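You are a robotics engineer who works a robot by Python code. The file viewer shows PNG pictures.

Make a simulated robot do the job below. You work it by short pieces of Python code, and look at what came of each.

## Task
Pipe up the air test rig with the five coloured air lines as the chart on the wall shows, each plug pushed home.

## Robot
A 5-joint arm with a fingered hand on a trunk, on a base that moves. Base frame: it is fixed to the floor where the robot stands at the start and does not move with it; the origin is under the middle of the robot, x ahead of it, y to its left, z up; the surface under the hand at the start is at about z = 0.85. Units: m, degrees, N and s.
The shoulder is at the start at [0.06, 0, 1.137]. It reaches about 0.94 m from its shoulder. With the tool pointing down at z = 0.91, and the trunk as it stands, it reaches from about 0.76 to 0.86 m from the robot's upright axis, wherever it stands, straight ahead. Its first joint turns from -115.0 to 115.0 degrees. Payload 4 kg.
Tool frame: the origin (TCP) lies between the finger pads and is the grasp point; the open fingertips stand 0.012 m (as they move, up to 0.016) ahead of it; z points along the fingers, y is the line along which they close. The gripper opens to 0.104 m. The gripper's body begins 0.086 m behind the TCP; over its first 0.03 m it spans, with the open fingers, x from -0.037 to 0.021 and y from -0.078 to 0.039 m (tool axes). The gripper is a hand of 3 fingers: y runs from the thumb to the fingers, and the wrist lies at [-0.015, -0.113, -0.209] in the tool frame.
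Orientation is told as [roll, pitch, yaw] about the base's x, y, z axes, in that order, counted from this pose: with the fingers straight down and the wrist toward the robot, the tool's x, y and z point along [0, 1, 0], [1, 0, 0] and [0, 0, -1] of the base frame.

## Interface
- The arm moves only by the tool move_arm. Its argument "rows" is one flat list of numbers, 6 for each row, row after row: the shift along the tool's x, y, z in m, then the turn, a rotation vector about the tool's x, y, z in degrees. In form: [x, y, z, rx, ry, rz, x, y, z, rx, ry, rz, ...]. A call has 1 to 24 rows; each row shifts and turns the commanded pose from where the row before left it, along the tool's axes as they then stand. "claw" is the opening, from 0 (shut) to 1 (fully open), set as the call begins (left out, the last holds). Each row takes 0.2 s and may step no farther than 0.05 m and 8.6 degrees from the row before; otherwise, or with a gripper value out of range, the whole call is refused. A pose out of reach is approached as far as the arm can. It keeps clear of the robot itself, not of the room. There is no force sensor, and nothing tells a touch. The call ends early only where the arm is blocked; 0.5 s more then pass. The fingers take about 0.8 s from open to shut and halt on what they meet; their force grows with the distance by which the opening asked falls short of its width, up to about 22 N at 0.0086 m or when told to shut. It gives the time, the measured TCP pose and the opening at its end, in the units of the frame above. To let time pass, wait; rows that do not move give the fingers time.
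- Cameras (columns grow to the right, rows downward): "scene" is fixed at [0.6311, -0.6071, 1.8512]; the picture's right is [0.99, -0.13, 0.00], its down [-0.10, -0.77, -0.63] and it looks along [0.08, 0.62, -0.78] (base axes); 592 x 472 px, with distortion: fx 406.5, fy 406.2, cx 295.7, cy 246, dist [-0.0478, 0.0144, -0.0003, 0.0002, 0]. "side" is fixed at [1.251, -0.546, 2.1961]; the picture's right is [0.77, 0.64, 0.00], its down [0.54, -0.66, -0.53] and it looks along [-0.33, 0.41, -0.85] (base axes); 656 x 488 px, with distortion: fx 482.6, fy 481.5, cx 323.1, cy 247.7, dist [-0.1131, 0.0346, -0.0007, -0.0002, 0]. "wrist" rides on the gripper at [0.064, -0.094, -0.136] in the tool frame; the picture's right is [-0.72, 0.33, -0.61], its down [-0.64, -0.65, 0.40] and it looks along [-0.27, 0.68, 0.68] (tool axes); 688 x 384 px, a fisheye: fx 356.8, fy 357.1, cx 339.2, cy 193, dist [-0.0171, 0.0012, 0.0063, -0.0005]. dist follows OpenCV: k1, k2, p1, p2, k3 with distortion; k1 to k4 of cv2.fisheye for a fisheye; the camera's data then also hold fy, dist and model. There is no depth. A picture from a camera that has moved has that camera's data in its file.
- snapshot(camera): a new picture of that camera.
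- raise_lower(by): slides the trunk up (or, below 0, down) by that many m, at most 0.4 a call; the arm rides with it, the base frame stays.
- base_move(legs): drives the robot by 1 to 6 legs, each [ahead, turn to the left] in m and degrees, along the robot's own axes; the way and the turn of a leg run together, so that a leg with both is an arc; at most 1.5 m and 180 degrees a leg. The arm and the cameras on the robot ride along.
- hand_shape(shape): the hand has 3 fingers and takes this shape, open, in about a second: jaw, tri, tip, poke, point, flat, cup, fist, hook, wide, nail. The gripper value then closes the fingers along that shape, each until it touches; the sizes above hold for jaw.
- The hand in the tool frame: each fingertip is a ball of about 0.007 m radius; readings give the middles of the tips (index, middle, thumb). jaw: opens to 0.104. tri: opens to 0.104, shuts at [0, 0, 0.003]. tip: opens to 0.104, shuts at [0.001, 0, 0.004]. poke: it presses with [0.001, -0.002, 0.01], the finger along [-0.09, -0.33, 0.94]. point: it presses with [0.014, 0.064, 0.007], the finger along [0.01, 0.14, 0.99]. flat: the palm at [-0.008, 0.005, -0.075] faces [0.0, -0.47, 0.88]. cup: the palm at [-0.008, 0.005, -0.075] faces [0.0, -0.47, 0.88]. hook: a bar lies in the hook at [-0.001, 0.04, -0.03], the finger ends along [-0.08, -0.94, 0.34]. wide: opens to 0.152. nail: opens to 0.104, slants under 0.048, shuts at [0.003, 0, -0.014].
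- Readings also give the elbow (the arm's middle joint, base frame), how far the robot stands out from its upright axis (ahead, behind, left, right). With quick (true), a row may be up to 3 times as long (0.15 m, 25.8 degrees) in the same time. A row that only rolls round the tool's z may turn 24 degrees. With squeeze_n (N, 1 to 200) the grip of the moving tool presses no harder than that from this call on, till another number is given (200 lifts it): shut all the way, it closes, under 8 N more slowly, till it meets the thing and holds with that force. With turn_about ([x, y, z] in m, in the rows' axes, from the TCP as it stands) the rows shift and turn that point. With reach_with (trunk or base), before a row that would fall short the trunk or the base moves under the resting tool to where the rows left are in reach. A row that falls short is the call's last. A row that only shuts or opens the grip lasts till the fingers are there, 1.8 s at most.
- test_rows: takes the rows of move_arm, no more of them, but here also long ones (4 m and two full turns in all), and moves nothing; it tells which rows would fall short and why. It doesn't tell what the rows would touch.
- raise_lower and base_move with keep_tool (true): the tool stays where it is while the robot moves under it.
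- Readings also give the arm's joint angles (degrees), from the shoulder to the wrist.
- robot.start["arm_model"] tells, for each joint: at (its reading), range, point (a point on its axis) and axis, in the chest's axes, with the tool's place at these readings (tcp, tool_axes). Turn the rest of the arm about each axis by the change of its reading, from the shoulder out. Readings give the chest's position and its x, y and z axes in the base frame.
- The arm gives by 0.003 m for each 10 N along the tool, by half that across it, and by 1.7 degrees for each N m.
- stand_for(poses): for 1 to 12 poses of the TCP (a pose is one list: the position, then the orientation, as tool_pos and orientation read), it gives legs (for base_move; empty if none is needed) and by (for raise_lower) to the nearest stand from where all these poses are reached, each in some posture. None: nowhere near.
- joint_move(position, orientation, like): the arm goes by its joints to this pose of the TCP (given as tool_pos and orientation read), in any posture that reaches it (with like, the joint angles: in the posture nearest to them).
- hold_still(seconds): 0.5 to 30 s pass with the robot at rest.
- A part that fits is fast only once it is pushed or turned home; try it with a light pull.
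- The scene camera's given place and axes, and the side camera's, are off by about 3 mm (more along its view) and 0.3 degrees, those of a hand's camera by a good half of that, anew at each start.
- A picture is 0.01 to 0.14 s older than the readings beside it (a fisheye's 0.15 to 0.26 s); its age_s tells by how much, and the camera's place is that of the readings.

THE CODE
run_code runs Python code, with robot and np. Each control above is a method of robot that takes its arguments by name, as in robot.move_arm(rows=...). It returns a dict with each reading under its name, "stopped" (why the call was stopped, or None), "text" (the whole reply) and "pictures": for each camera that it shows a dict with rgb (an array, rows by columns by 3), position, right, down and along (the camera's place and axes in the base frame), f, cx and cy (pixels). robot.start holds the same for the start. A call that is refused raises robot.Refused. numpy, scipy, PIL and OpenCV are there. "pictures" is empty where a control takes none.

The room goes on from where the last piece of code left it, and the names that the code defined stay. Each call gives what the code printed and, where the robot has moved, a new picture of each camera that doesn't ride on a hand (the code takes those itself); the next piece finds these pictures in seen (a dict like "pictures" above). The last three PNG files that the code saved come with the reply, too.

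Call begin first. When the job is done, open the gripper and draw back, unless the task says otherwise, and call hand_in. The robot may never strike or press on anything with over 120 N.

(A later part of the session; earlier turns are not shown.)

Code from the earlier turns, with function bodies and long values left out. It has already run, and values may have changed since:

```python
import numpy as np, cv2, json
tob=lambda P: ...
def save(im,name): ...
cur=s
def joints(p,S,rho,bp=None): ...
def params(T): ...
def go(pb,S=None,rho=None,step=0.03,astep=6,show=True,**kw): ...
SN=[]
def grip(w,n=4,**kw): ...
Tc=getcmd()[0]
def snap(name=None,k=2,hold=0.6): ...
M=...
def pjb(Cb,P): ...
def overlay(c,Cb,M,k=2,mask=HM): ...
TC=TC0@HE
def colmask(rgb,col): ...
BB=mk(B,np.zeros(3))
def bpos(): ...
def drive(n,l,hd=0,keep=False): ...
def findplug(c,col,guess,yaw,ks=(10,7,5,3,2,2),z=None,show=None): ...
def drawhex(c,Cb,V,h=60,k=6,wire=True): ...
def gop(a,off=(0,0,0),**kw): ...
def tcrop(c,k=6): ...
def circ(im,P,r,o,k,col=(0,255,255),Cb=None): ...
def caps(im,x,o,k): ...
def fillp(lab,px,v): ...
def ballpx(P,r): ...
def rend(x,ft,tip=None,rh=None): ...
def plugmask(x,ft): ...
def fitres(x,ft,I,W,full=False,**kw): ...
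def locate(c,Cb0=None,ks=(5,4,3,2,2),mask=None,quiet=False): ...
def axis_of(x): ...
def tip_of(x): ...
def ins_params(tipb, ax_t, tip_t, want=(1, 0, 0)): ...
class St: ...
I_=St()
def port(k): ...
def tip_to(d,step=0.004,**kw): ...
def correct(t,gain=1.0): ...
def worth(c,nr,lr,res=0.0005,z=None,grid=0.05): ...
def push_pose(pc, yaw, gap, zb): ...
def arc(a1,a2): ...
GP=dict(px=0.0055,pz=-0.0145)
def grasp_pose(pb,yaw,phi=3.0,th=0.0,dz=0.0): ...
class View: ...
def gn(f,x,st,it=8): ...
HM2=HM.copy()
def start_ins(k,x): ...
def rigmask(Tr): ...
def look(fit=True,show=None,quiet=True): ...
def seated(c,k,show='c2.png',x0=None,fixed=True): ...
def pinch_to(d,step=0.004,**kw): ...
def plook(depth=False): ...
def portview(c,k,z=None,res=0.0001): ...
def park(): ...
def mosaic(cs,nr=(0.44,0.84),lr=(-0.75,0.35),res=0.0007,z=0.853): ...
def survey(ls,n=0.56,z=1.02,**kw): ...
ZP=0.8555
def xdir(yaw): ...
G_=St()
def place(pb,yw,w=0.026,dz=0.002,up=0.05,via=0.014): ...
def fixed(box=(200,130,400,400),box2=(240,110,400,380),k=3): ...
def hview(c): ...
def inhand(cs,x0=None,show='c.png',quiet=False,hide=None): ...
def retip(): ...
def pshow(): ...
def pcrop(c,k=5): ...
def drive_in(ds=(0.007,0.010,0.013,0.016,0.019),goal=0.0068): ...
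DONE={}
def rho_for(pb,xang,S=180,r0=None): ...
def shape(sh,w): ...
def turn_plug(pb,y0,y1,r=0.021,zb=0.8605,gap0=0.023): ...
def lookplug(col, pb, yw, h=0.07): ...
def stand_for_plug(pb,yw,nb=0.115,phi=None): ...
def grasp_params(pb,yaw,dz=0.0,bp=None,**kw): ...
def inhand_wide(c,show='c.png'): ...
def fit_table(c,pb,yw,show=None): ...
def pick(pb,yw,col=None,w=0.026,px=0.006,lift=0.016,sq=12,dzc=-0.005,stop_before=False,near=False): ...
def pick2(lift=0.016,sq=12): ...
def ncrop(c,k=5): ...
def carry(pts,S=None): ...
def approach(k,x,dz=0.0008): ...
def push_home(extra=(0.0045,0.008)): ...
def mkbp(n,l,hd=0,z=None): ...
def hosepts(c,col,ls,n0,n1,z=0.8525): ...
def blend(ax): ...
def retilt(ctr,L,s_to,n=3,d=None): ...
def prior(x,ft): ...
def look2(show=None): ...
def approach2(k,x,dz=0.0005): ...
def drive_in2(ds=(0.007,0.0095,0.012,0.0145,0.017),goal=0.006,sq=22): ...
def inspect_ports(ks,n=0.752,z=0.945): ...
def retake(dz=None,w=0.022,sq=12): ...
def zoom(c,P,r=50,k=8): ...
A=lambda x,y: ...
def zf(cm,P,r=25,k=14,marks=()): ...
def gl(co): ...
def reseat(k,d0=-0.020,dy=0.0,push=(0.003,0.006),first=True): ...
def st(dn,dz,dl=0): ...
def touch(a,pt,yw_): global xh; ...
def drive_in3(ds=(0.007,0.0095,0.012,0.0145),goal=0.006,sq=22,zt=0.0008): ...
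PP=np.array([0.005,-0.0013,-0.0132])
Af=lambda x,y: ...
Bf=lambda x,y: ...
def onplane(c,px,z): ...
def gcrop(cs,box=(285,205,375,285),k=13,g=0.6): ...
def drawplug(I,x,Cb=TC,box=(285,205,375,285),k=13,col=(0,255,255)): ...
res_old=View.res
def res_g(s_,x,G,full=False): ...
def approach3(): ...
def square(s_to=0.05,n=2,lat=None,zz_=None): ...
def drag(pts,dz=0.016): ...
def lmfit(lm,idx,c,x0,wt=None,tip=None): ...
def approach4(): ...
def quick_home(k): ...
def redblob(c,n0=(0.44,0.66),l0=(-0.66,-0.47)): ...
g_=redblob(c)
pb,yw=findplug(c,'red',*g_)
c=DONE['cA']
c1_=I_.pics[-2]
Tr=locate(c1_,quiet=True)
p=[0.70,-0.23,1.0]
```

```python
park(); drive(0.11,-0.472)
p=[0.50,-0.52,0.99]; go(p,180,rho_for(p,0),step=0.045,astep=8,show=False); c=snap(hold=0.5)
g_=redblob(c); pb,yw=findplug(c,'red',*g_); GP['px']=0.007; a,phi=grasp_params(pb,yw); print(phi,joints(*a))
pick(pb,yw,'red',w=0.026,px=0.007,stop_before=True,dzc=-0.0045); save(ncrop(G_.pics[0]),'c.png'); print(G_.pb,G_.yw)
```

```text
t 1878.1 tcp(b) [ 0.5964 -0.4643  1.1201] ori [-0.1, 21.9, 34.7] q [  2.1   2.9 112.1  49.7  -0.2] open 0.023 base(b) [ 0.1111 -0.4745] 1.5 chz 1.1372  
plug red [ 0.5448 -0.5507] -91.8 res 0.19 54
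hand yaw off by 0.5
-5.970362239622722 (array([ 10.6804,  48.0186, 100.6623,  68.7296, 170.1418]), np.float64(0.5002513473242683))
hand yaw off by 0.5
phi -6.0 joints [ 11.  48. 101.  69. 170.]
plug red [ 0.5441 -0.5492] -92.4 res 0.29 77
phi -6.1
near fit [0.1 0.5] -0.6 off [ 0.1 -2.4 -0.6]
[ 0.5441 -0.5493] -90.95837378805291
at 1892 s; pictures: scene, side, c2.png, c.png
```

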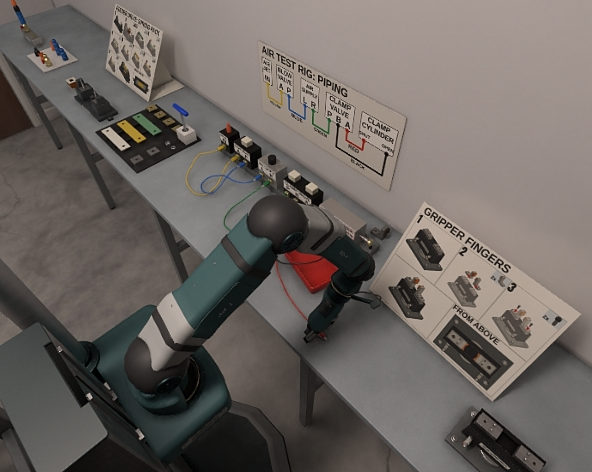

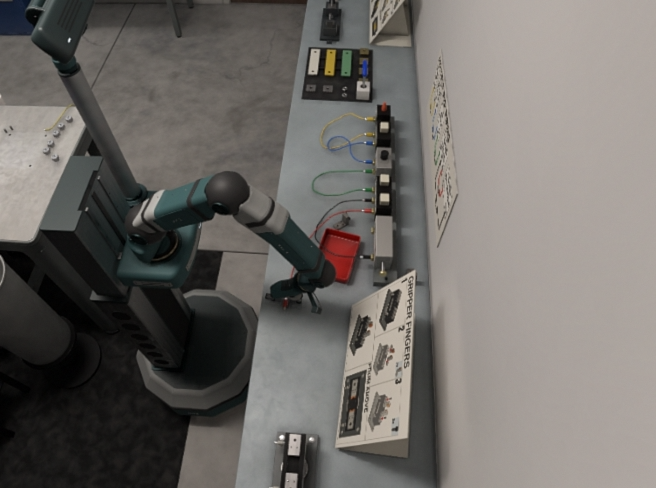

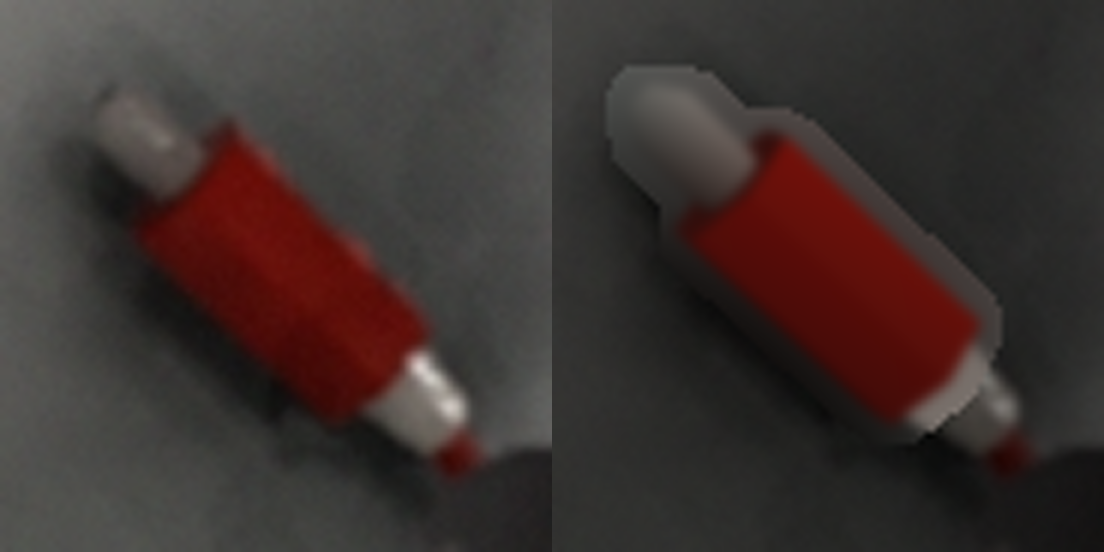

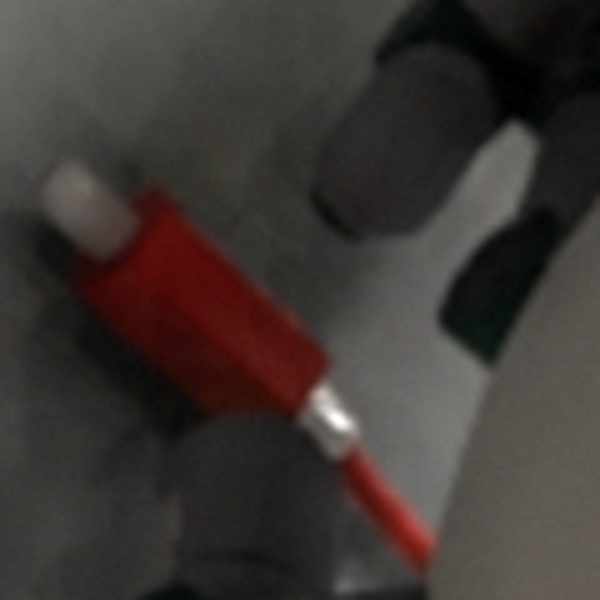

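```python
pick2(0.02,8); c=G_.pics[-1]; View.res=res_g
for ro in (-0.3,0.0,0.3): xh=inhand(c,np.array([0.007,-0.001,-0.0125,0,0.12,ro]),show='c2.png')
```

```text
ball z [0.8587 0.8589]
plug in tool [  7.2   1.7 -11.8]
open 0.0114 [[0.0036, 0.0119, -0.0154], [-0.0086, -0.0034, -0.0541], [0.0023, -0.013, -0.016]]
open 0.0079 [[0.0037, 0.0102, -0.0141], [-0.0088, -0.0017, -0.0584], [0.0012, -0.0126, -0.0151]]
in hand c [  7.4  -0.8 -13.1] ang [-0.3 11.3 -8. ] tip [ 27.2  -0.9 -17. ] cost [0.68] prior [ 0.5 -0.5  0.4  0.8]
in hand c [  7.3  -0.7 -13. ] ang [-0.6 12.  -8.3] tip [ 27.1  -0.9 -17.2] cost [0.68] prior [ 0.7 -0.5  0.3  0.9]
in hand c [  7.2  -0.6 -12.9] ang [-0.1 10.9 -8.1] tip [ 27.1  -0.7 -16.7] cost [0.68] prior [ 0.7 -0.4  0.4  0.8]
at 1898 s; pictures: scene, side, c.png, c2.png
```

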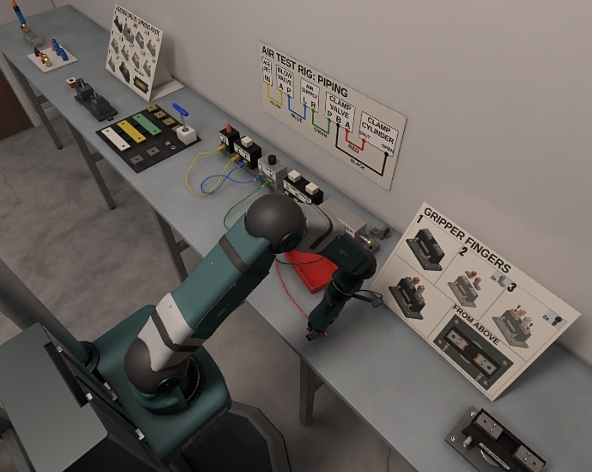

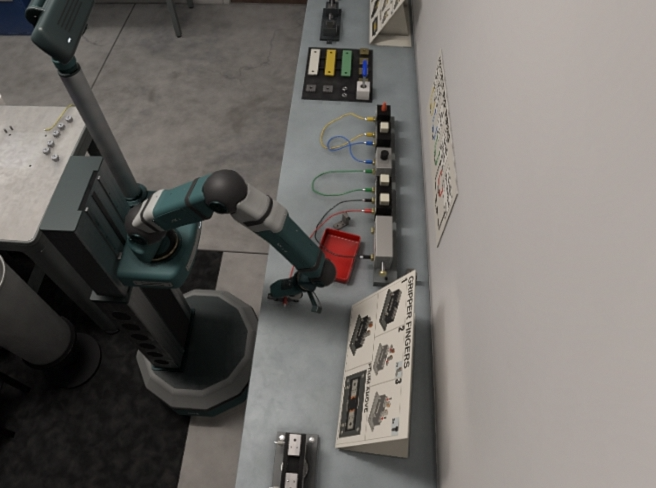

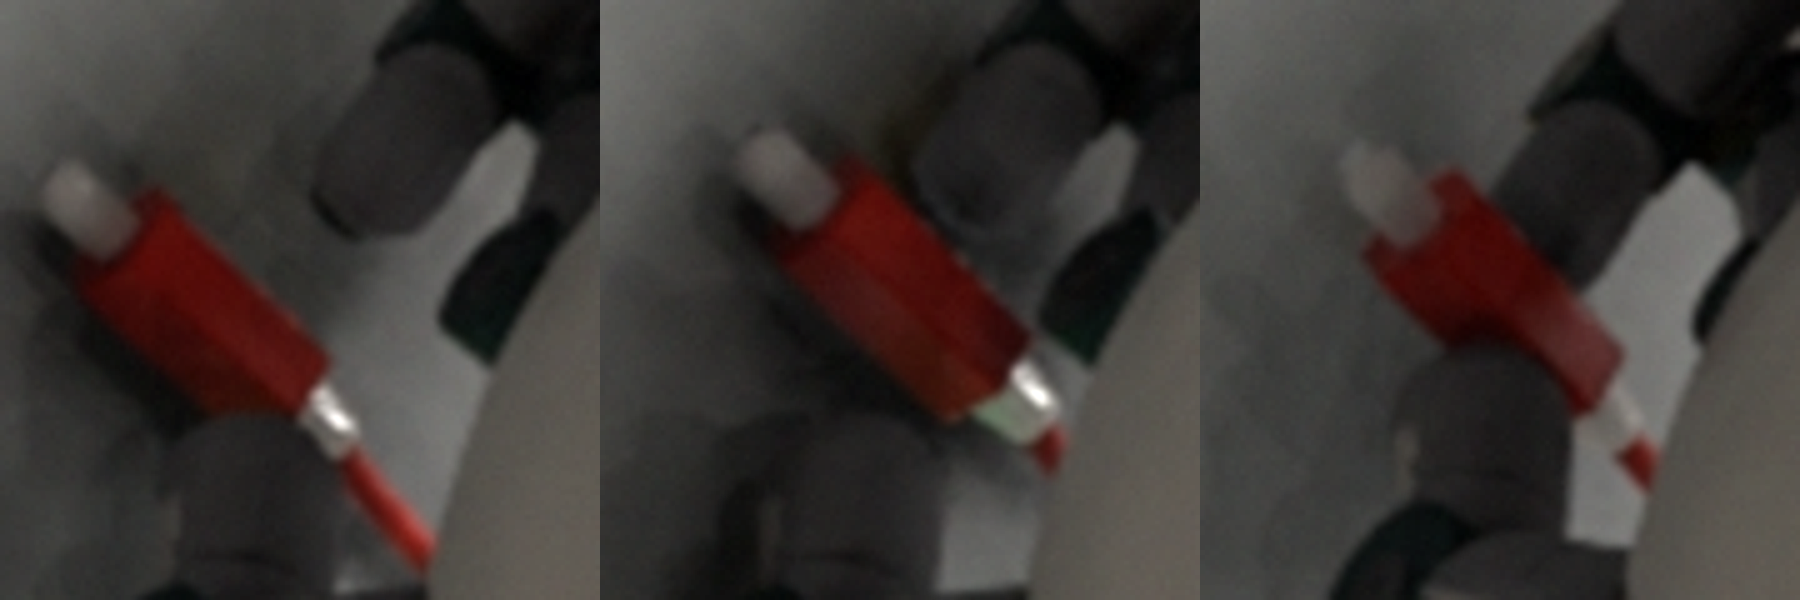

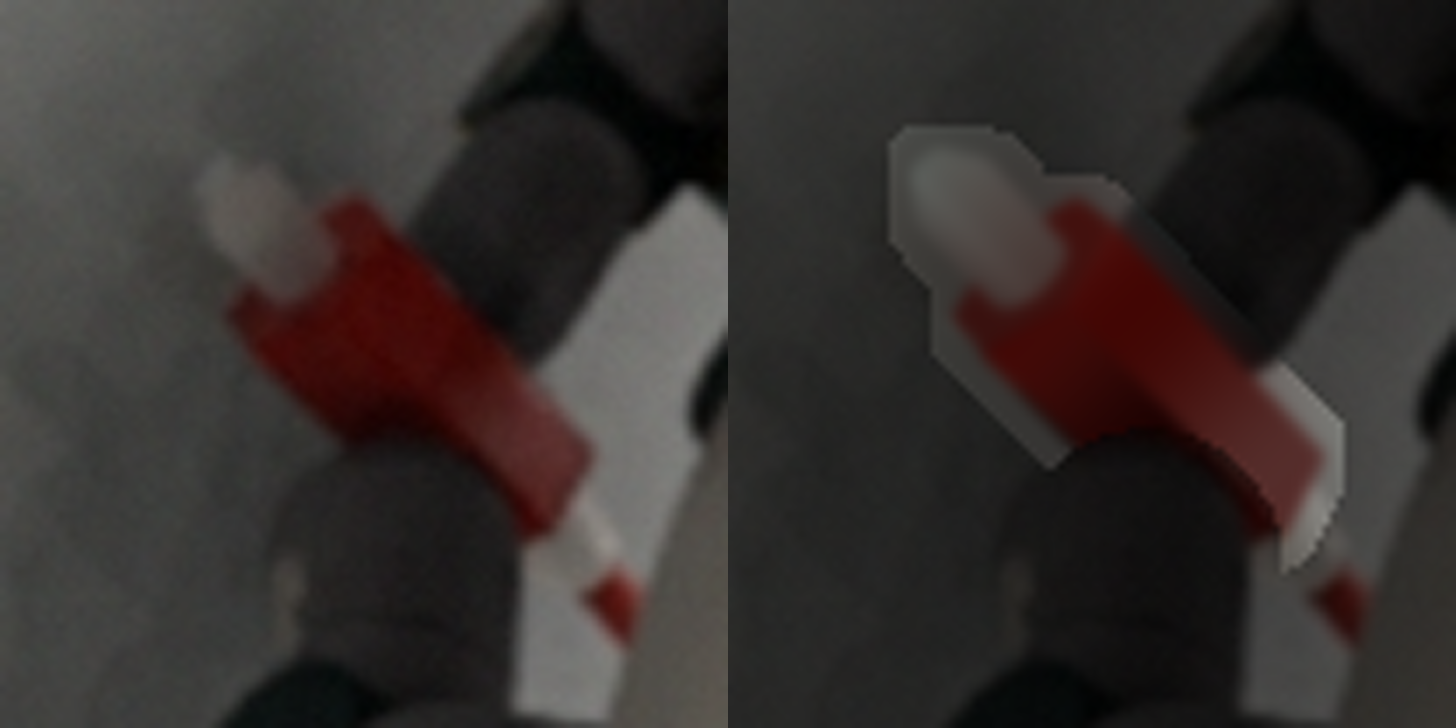

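```python
carry([([0.553,-0.532,0.905],-88,205),([0.572,-0.49,0.95],-70,190),([0.605,-0.425,0.975],-45,183)])
c=snap(); xh=inhand(c,xh,show='c2.png'); print(cur['opening'],cur['fingertips'])
carry([([0.655,-0.355,0.98],-18,182),([0.705,-0.305,0.965],0,182)])
c=snap('w.png'); x_=inhand(c,xh,show=None); fixed(box=(200,150,420,400),box2=(240,130,400,380))
```

```text
in hand c [  8.4  -0.8 -14.3] ang [ -0.5  14.5 -15.4] tip [ 27.9  -1.  -19.3] cost [1.52] prior [ 1.2 -1.3  0.3  1.1]
0.0086 [[0.0037, 0.0102, -0.0141], [-0.0098, -0.0022, -0.059], [0.0028, -0.0133, -0.0146]]
in hand c [  8.   -1.2 -13.5] ang [ -2.2  13.3 -19.5] tip [ 27.6  -1.9 -18.2] cost [1.63] prior [ 0.5 -0.7 -0.5  1. ]
at 1908 s; pictures: scene, side, c2.png, w.png, f.png
```

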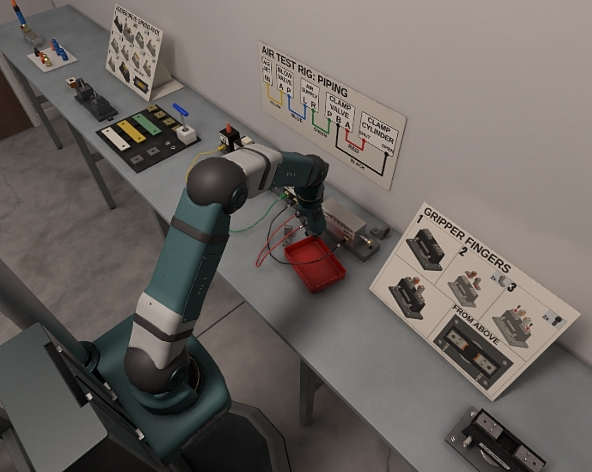

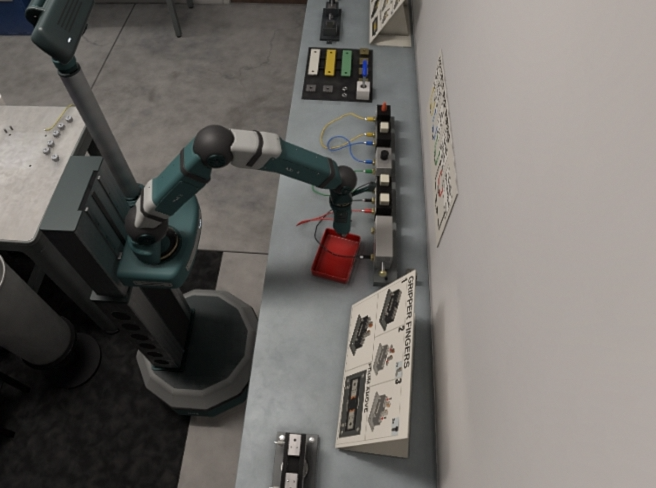

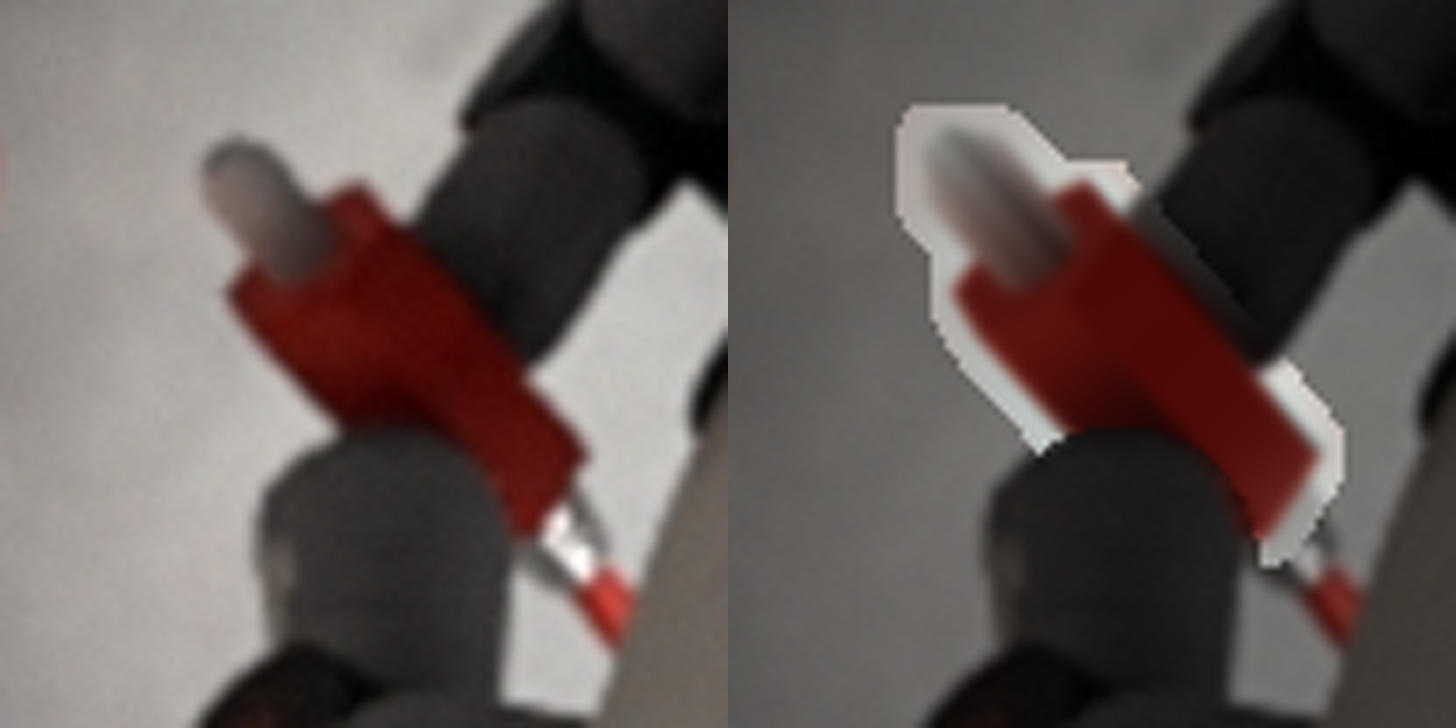

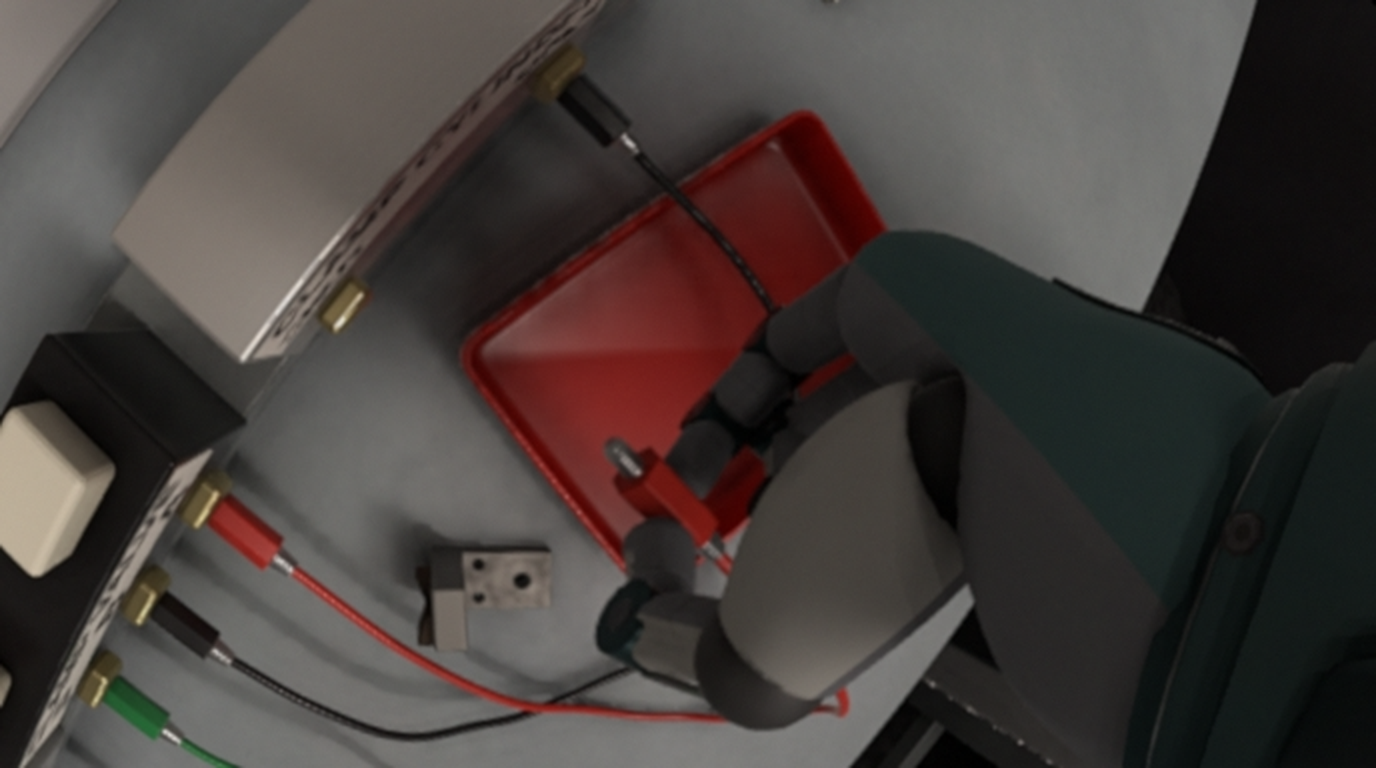

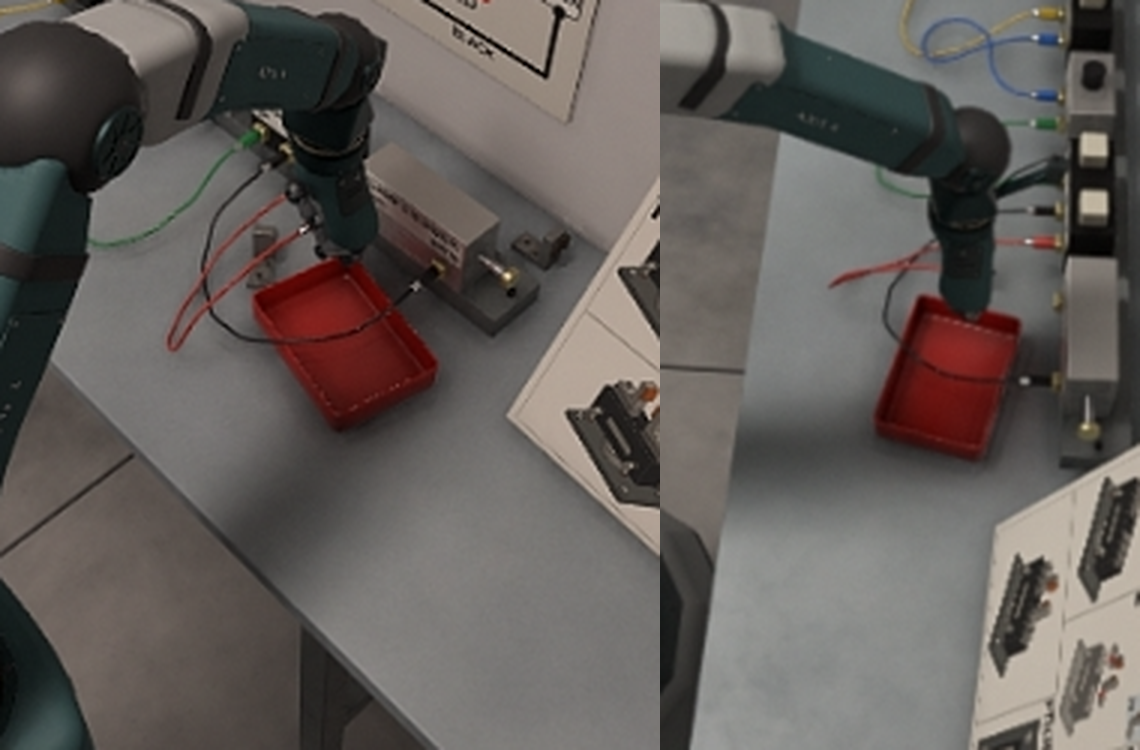

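```python
xh=(xh+x_)/2; start_ins('SHUT',xh); I_.ax=blend(I_.ax); I_.dz=0.001; I_.off[2]=0.001
a=ins_params(port('SHUT')+[0.016,0,0],I_.ax,I_.tip); print('end joints',joints(*a),a[1:])
a=ins_params(port('SHUT')+[-0.018,0,0.001],I_.ax,I_.tip); print(tob(a[0]),a[1:])
gop(a,[0,0,0.03],step=0.012,astep=4,show=False); I_.d=-0.018; look2(show='c2.png'); c=SN[-1]
save(overlay(c,c['Cb'],M,2,HM2),'w.png'); save(drawplug(gcrop(c),I_.x),'c.png')
```

```text
end joints (array([-12.0725,  59.8952,  61.4249,  62.2895,  96.1706]), np.float64(0.6346151443145569)) (np.float64(183.6096383163604), np.float64(96.17064133372068))
[ 0.7498 -0.2905  0.8902] (np.float64(183.6218636516861), np.float64(96.95035692154504))
cmd -18.0 rigid [-19.8  -1.8  31.2] tip [-20.1  -1.6  30.5] ctr [-40.1  -1.5  27.8] yaw,pitch [-0.2  7.7] hand [  7.9  -0.9 -13.3] [-0.9 13.6] open 0.0083
at 1910 s; pictures: scene, side, c2.png, w.png, c.png
```

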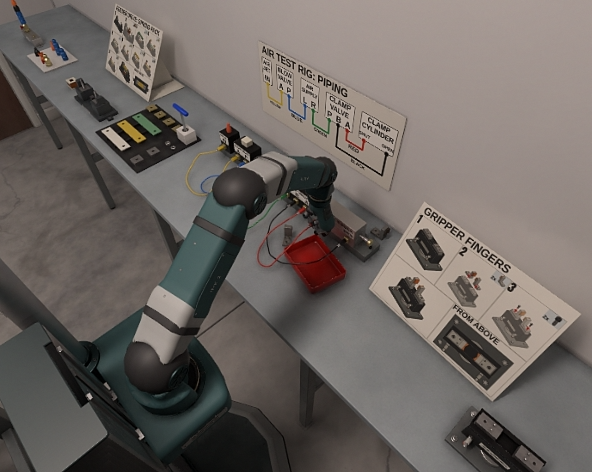

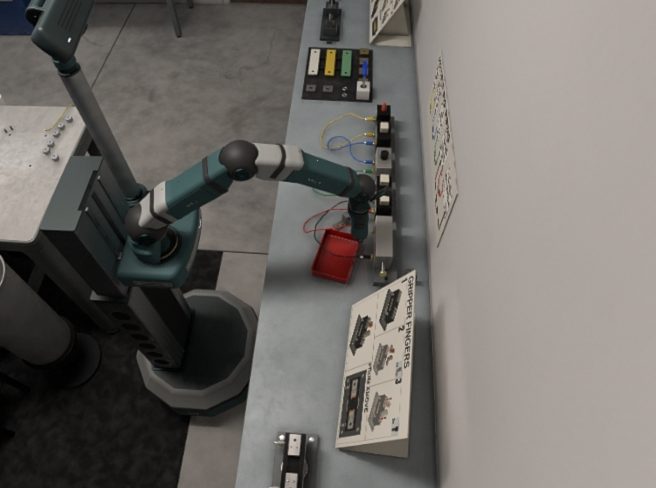

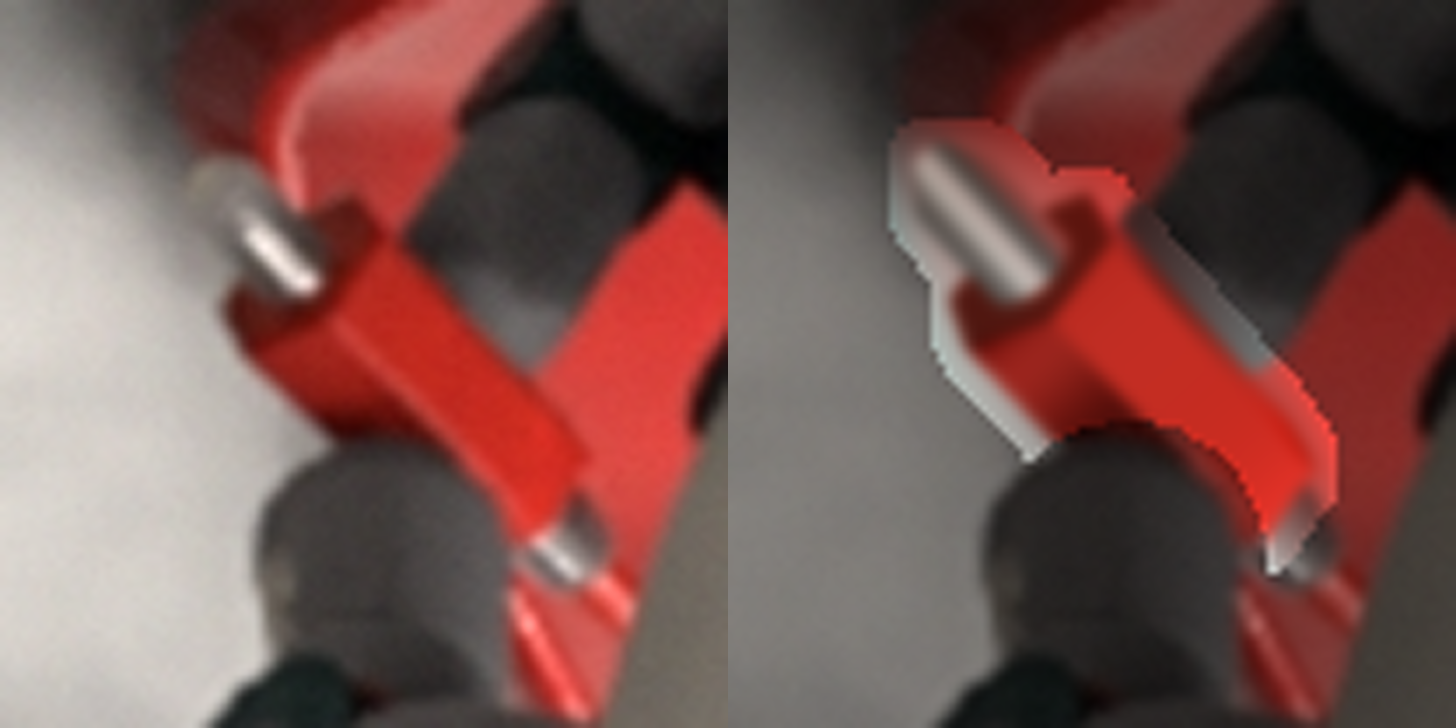

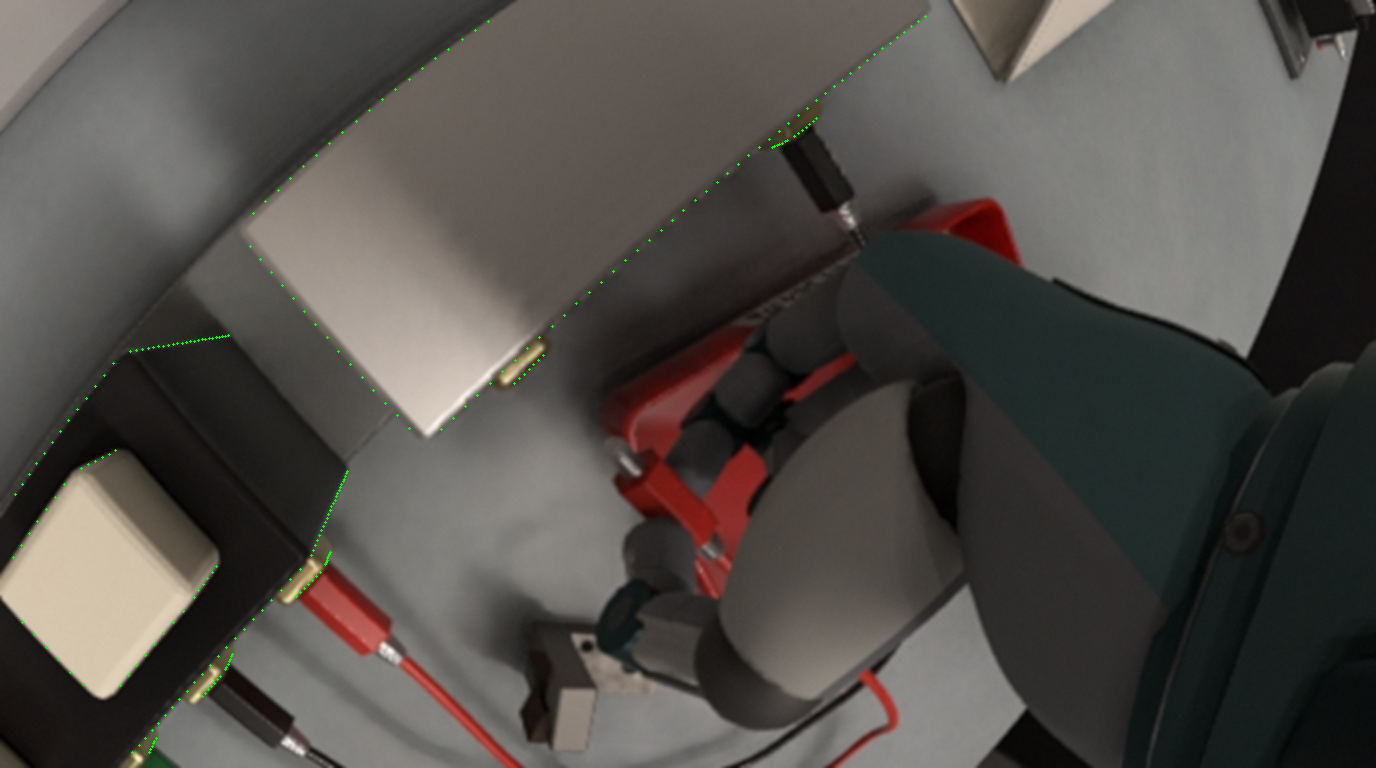

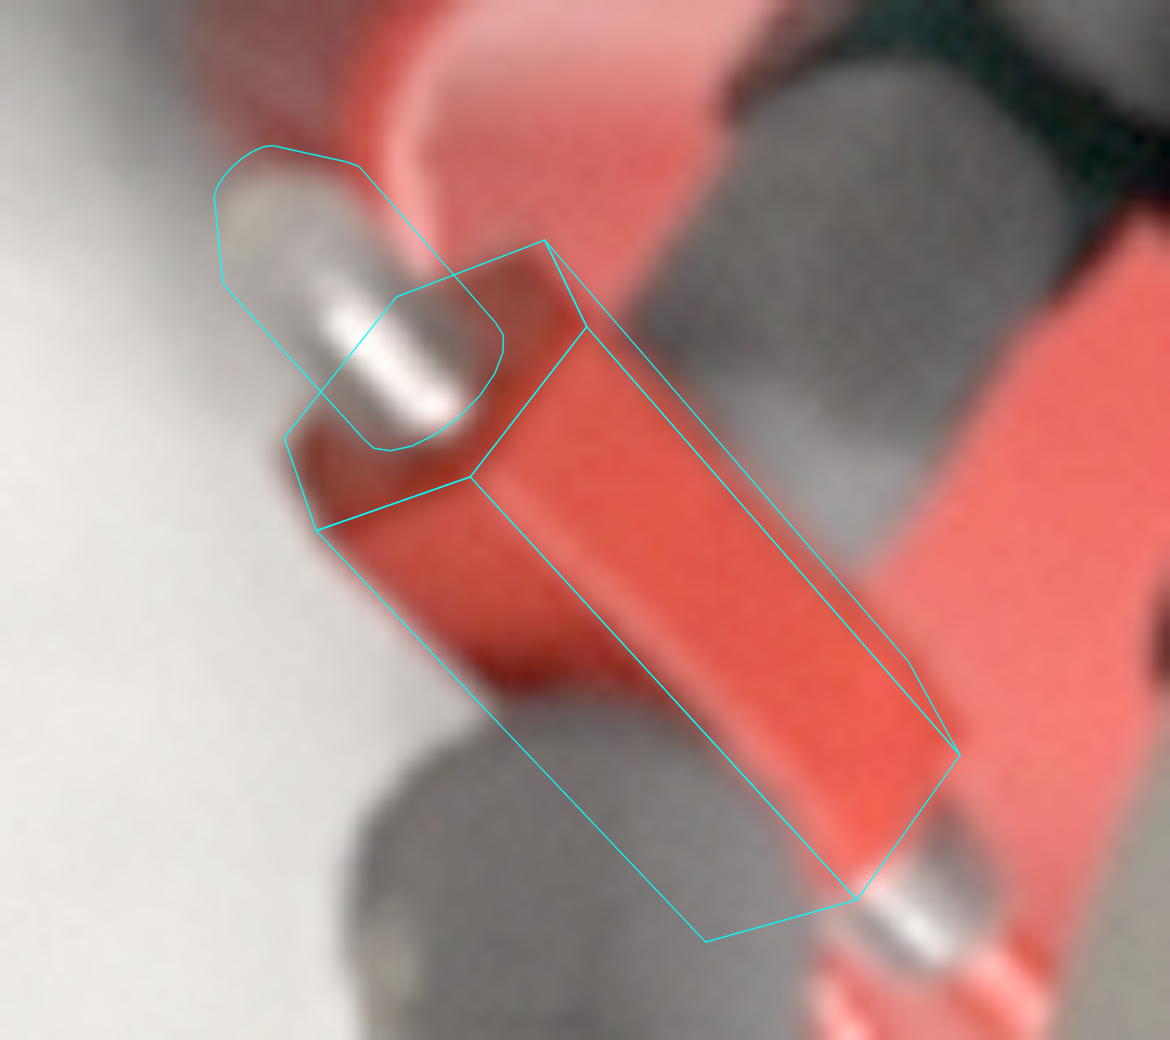

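```python
I_.tip=tip_of(I_.x); I_.tr=I_.t.copy(); I_.tr[2]+=0.0005
ok=approach4(); print(ok); pshow(); c=snap('w.png')
```

```text
cmd -17.0 rigid [-15.4  -0.8   4.7] tip [-15.7  -0.5   4.4] ctr [-35.8  -0.3   2.2] yaw,pitch [-0.7  6.1] hand [  7.6  -1.5 -13.3] [ 0.6 12.4] open 0.0083
cmd -12.0 rigid [-13.1   0.7   4.6] tip [-13.1   1.    4.8] ctr [-33.2   1.3   2.7] yaw,pitch [-1.  6.] hand [  7.9  -1.8 -13.6] [ 0.6 12.6] open 0.0083
cmd -6.0 rigid [-5.5 -0.5  4. ] tip [-5.  -0.   4.8] ctr [-25.1   0.2   2.5] yaw,pitch [-0.6  6.5] hand [  8.3  -2.  -14.1] [ 0.1 12.5] open 0.0086
cmd -6.0 rigid [-6.8  0.3  4. ] tip [-6.6  1.3  3.9] ctr [-26.7   1.3   2.3] yaw,pitch [0.  4.3] hand [  8.   -2.2 -13.6] [ 0.8 10.5] open 0.0086
cmd -6.0 rigid [-6.5 -0.1  3.7] tip [-5.9  1.3  4.3] ctr [-26.    1.1   2.5] yaw,pitch [0.5 5.1] hand [  8.4  -2.7 -14. ] [ 0.  10.7] open 0.0086
cmd -6.0 rigid [-4.  -1.3  3.1] tip [-3.4  0.3  3.1] ctr [-23.5  -0.    1.5] yaw,pitch [0.8 4.7] hand [  8.4  -2.5 -13.6] [ 0.2 10.1] open 0.0087
False
at 1923 s; pictures: scene, side, c2.png, c.png, w.png
```

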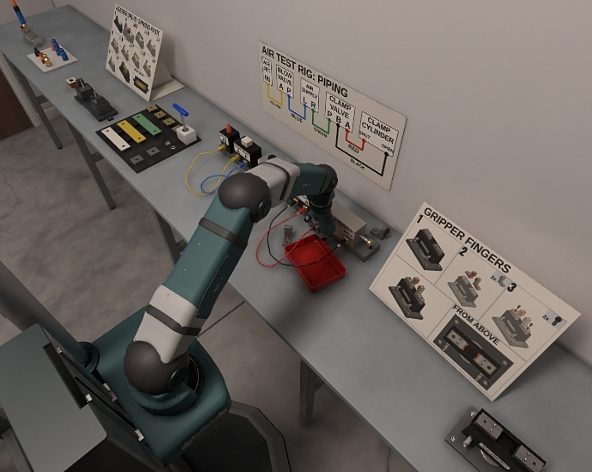

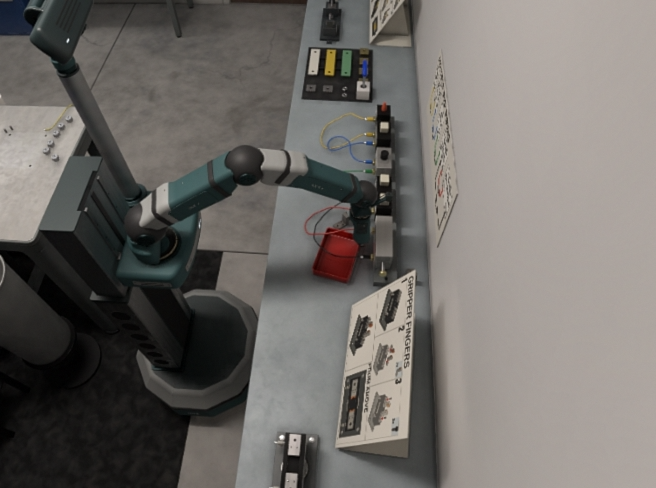

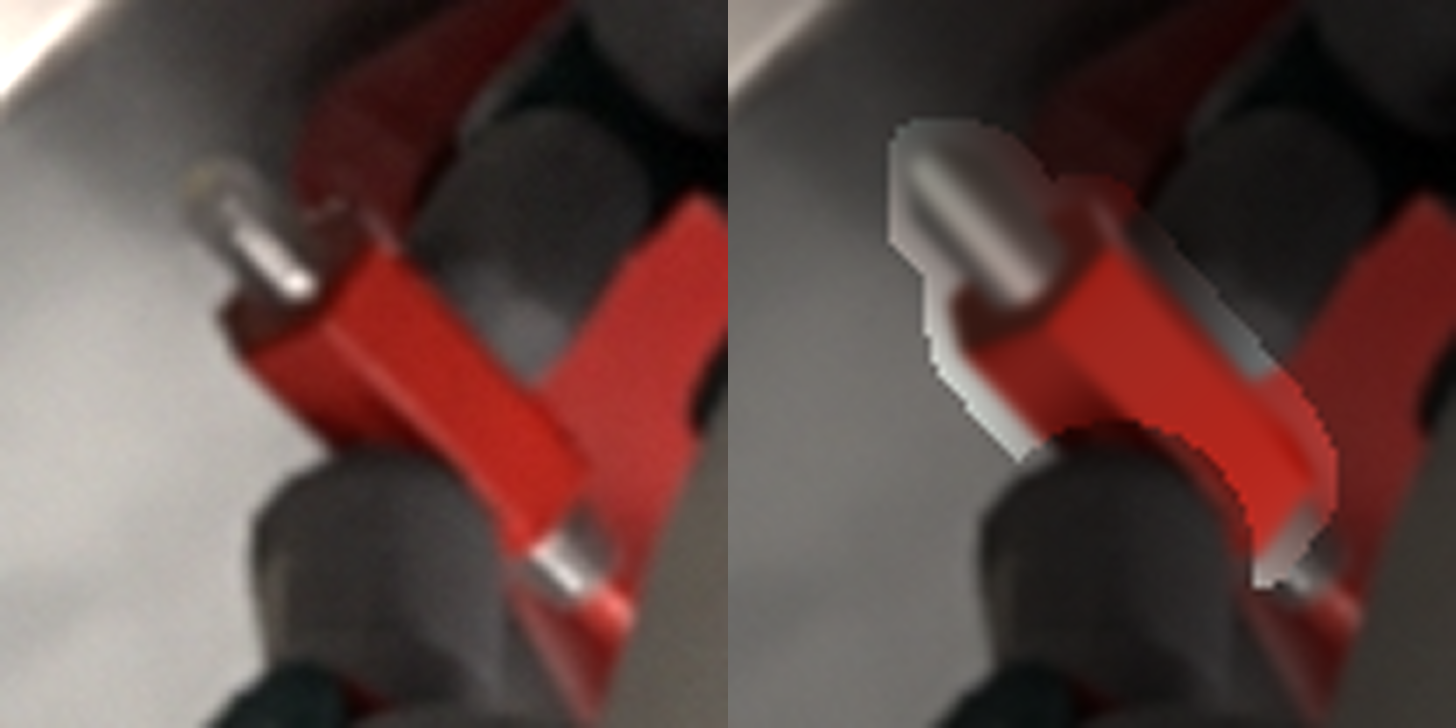

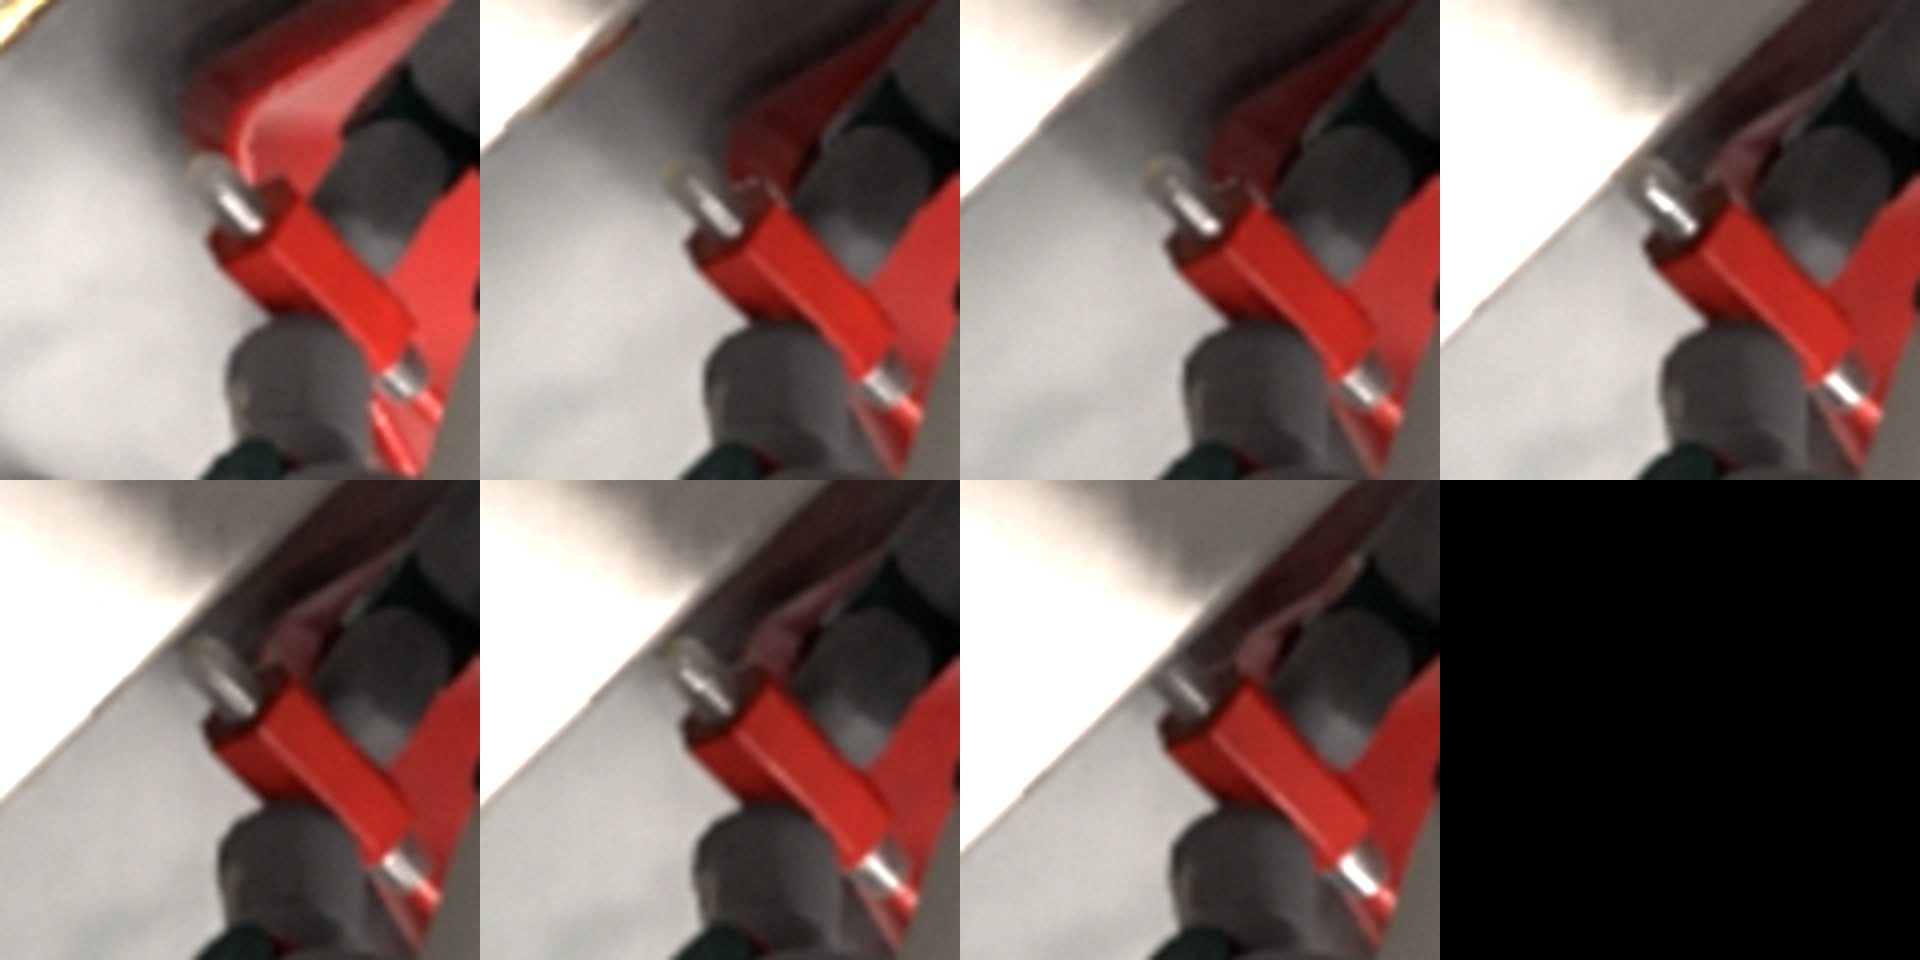

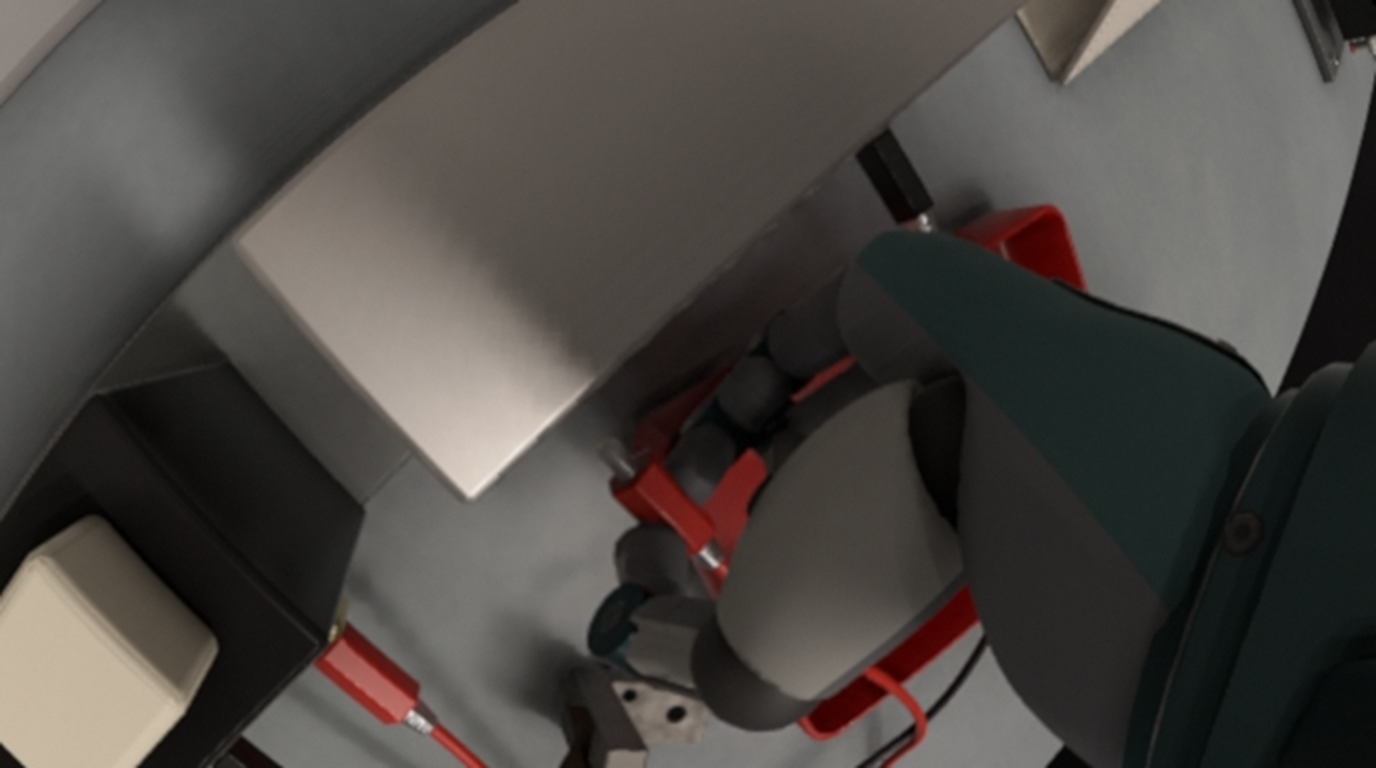

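```python
print(I_.off,cur['fingertips'],cur['opening'])
I_.off=np.array([0.0015,0.0015,0.012]); tip_to(-0.015,0.006); look2(show='c2.png'); print(cur['fingertips']); snap('w.png'); fixed(box=(200,150,420,400),box2=(240,130,400,380))
```

```text
[ 0.0004  0.0024 -0.011 ] [[0.0036, 0.0081, -0.0152], [-0.0098, -0.0022, -0.059], [0.0044, -0.0146, -0.0144]] 0.0089
cmd -15.0 rigid [-12.4   0.1  14. ] tip [-12.5   0.5  13.8] ctr [-32.6   0.1  11.9] yaw,pitch [1.2 5.3] hand [  7.7  -1.2 -13.8] [-0.6 10.8] open 0.009
[[0.0043, 0.0099, -0.015], [-0.0098, -0.0022, -0.059], [0.0017, -0.0136, -0.0153]]
at 1926 s; pictures: scene, side, c2.png, w.png, f.png
```

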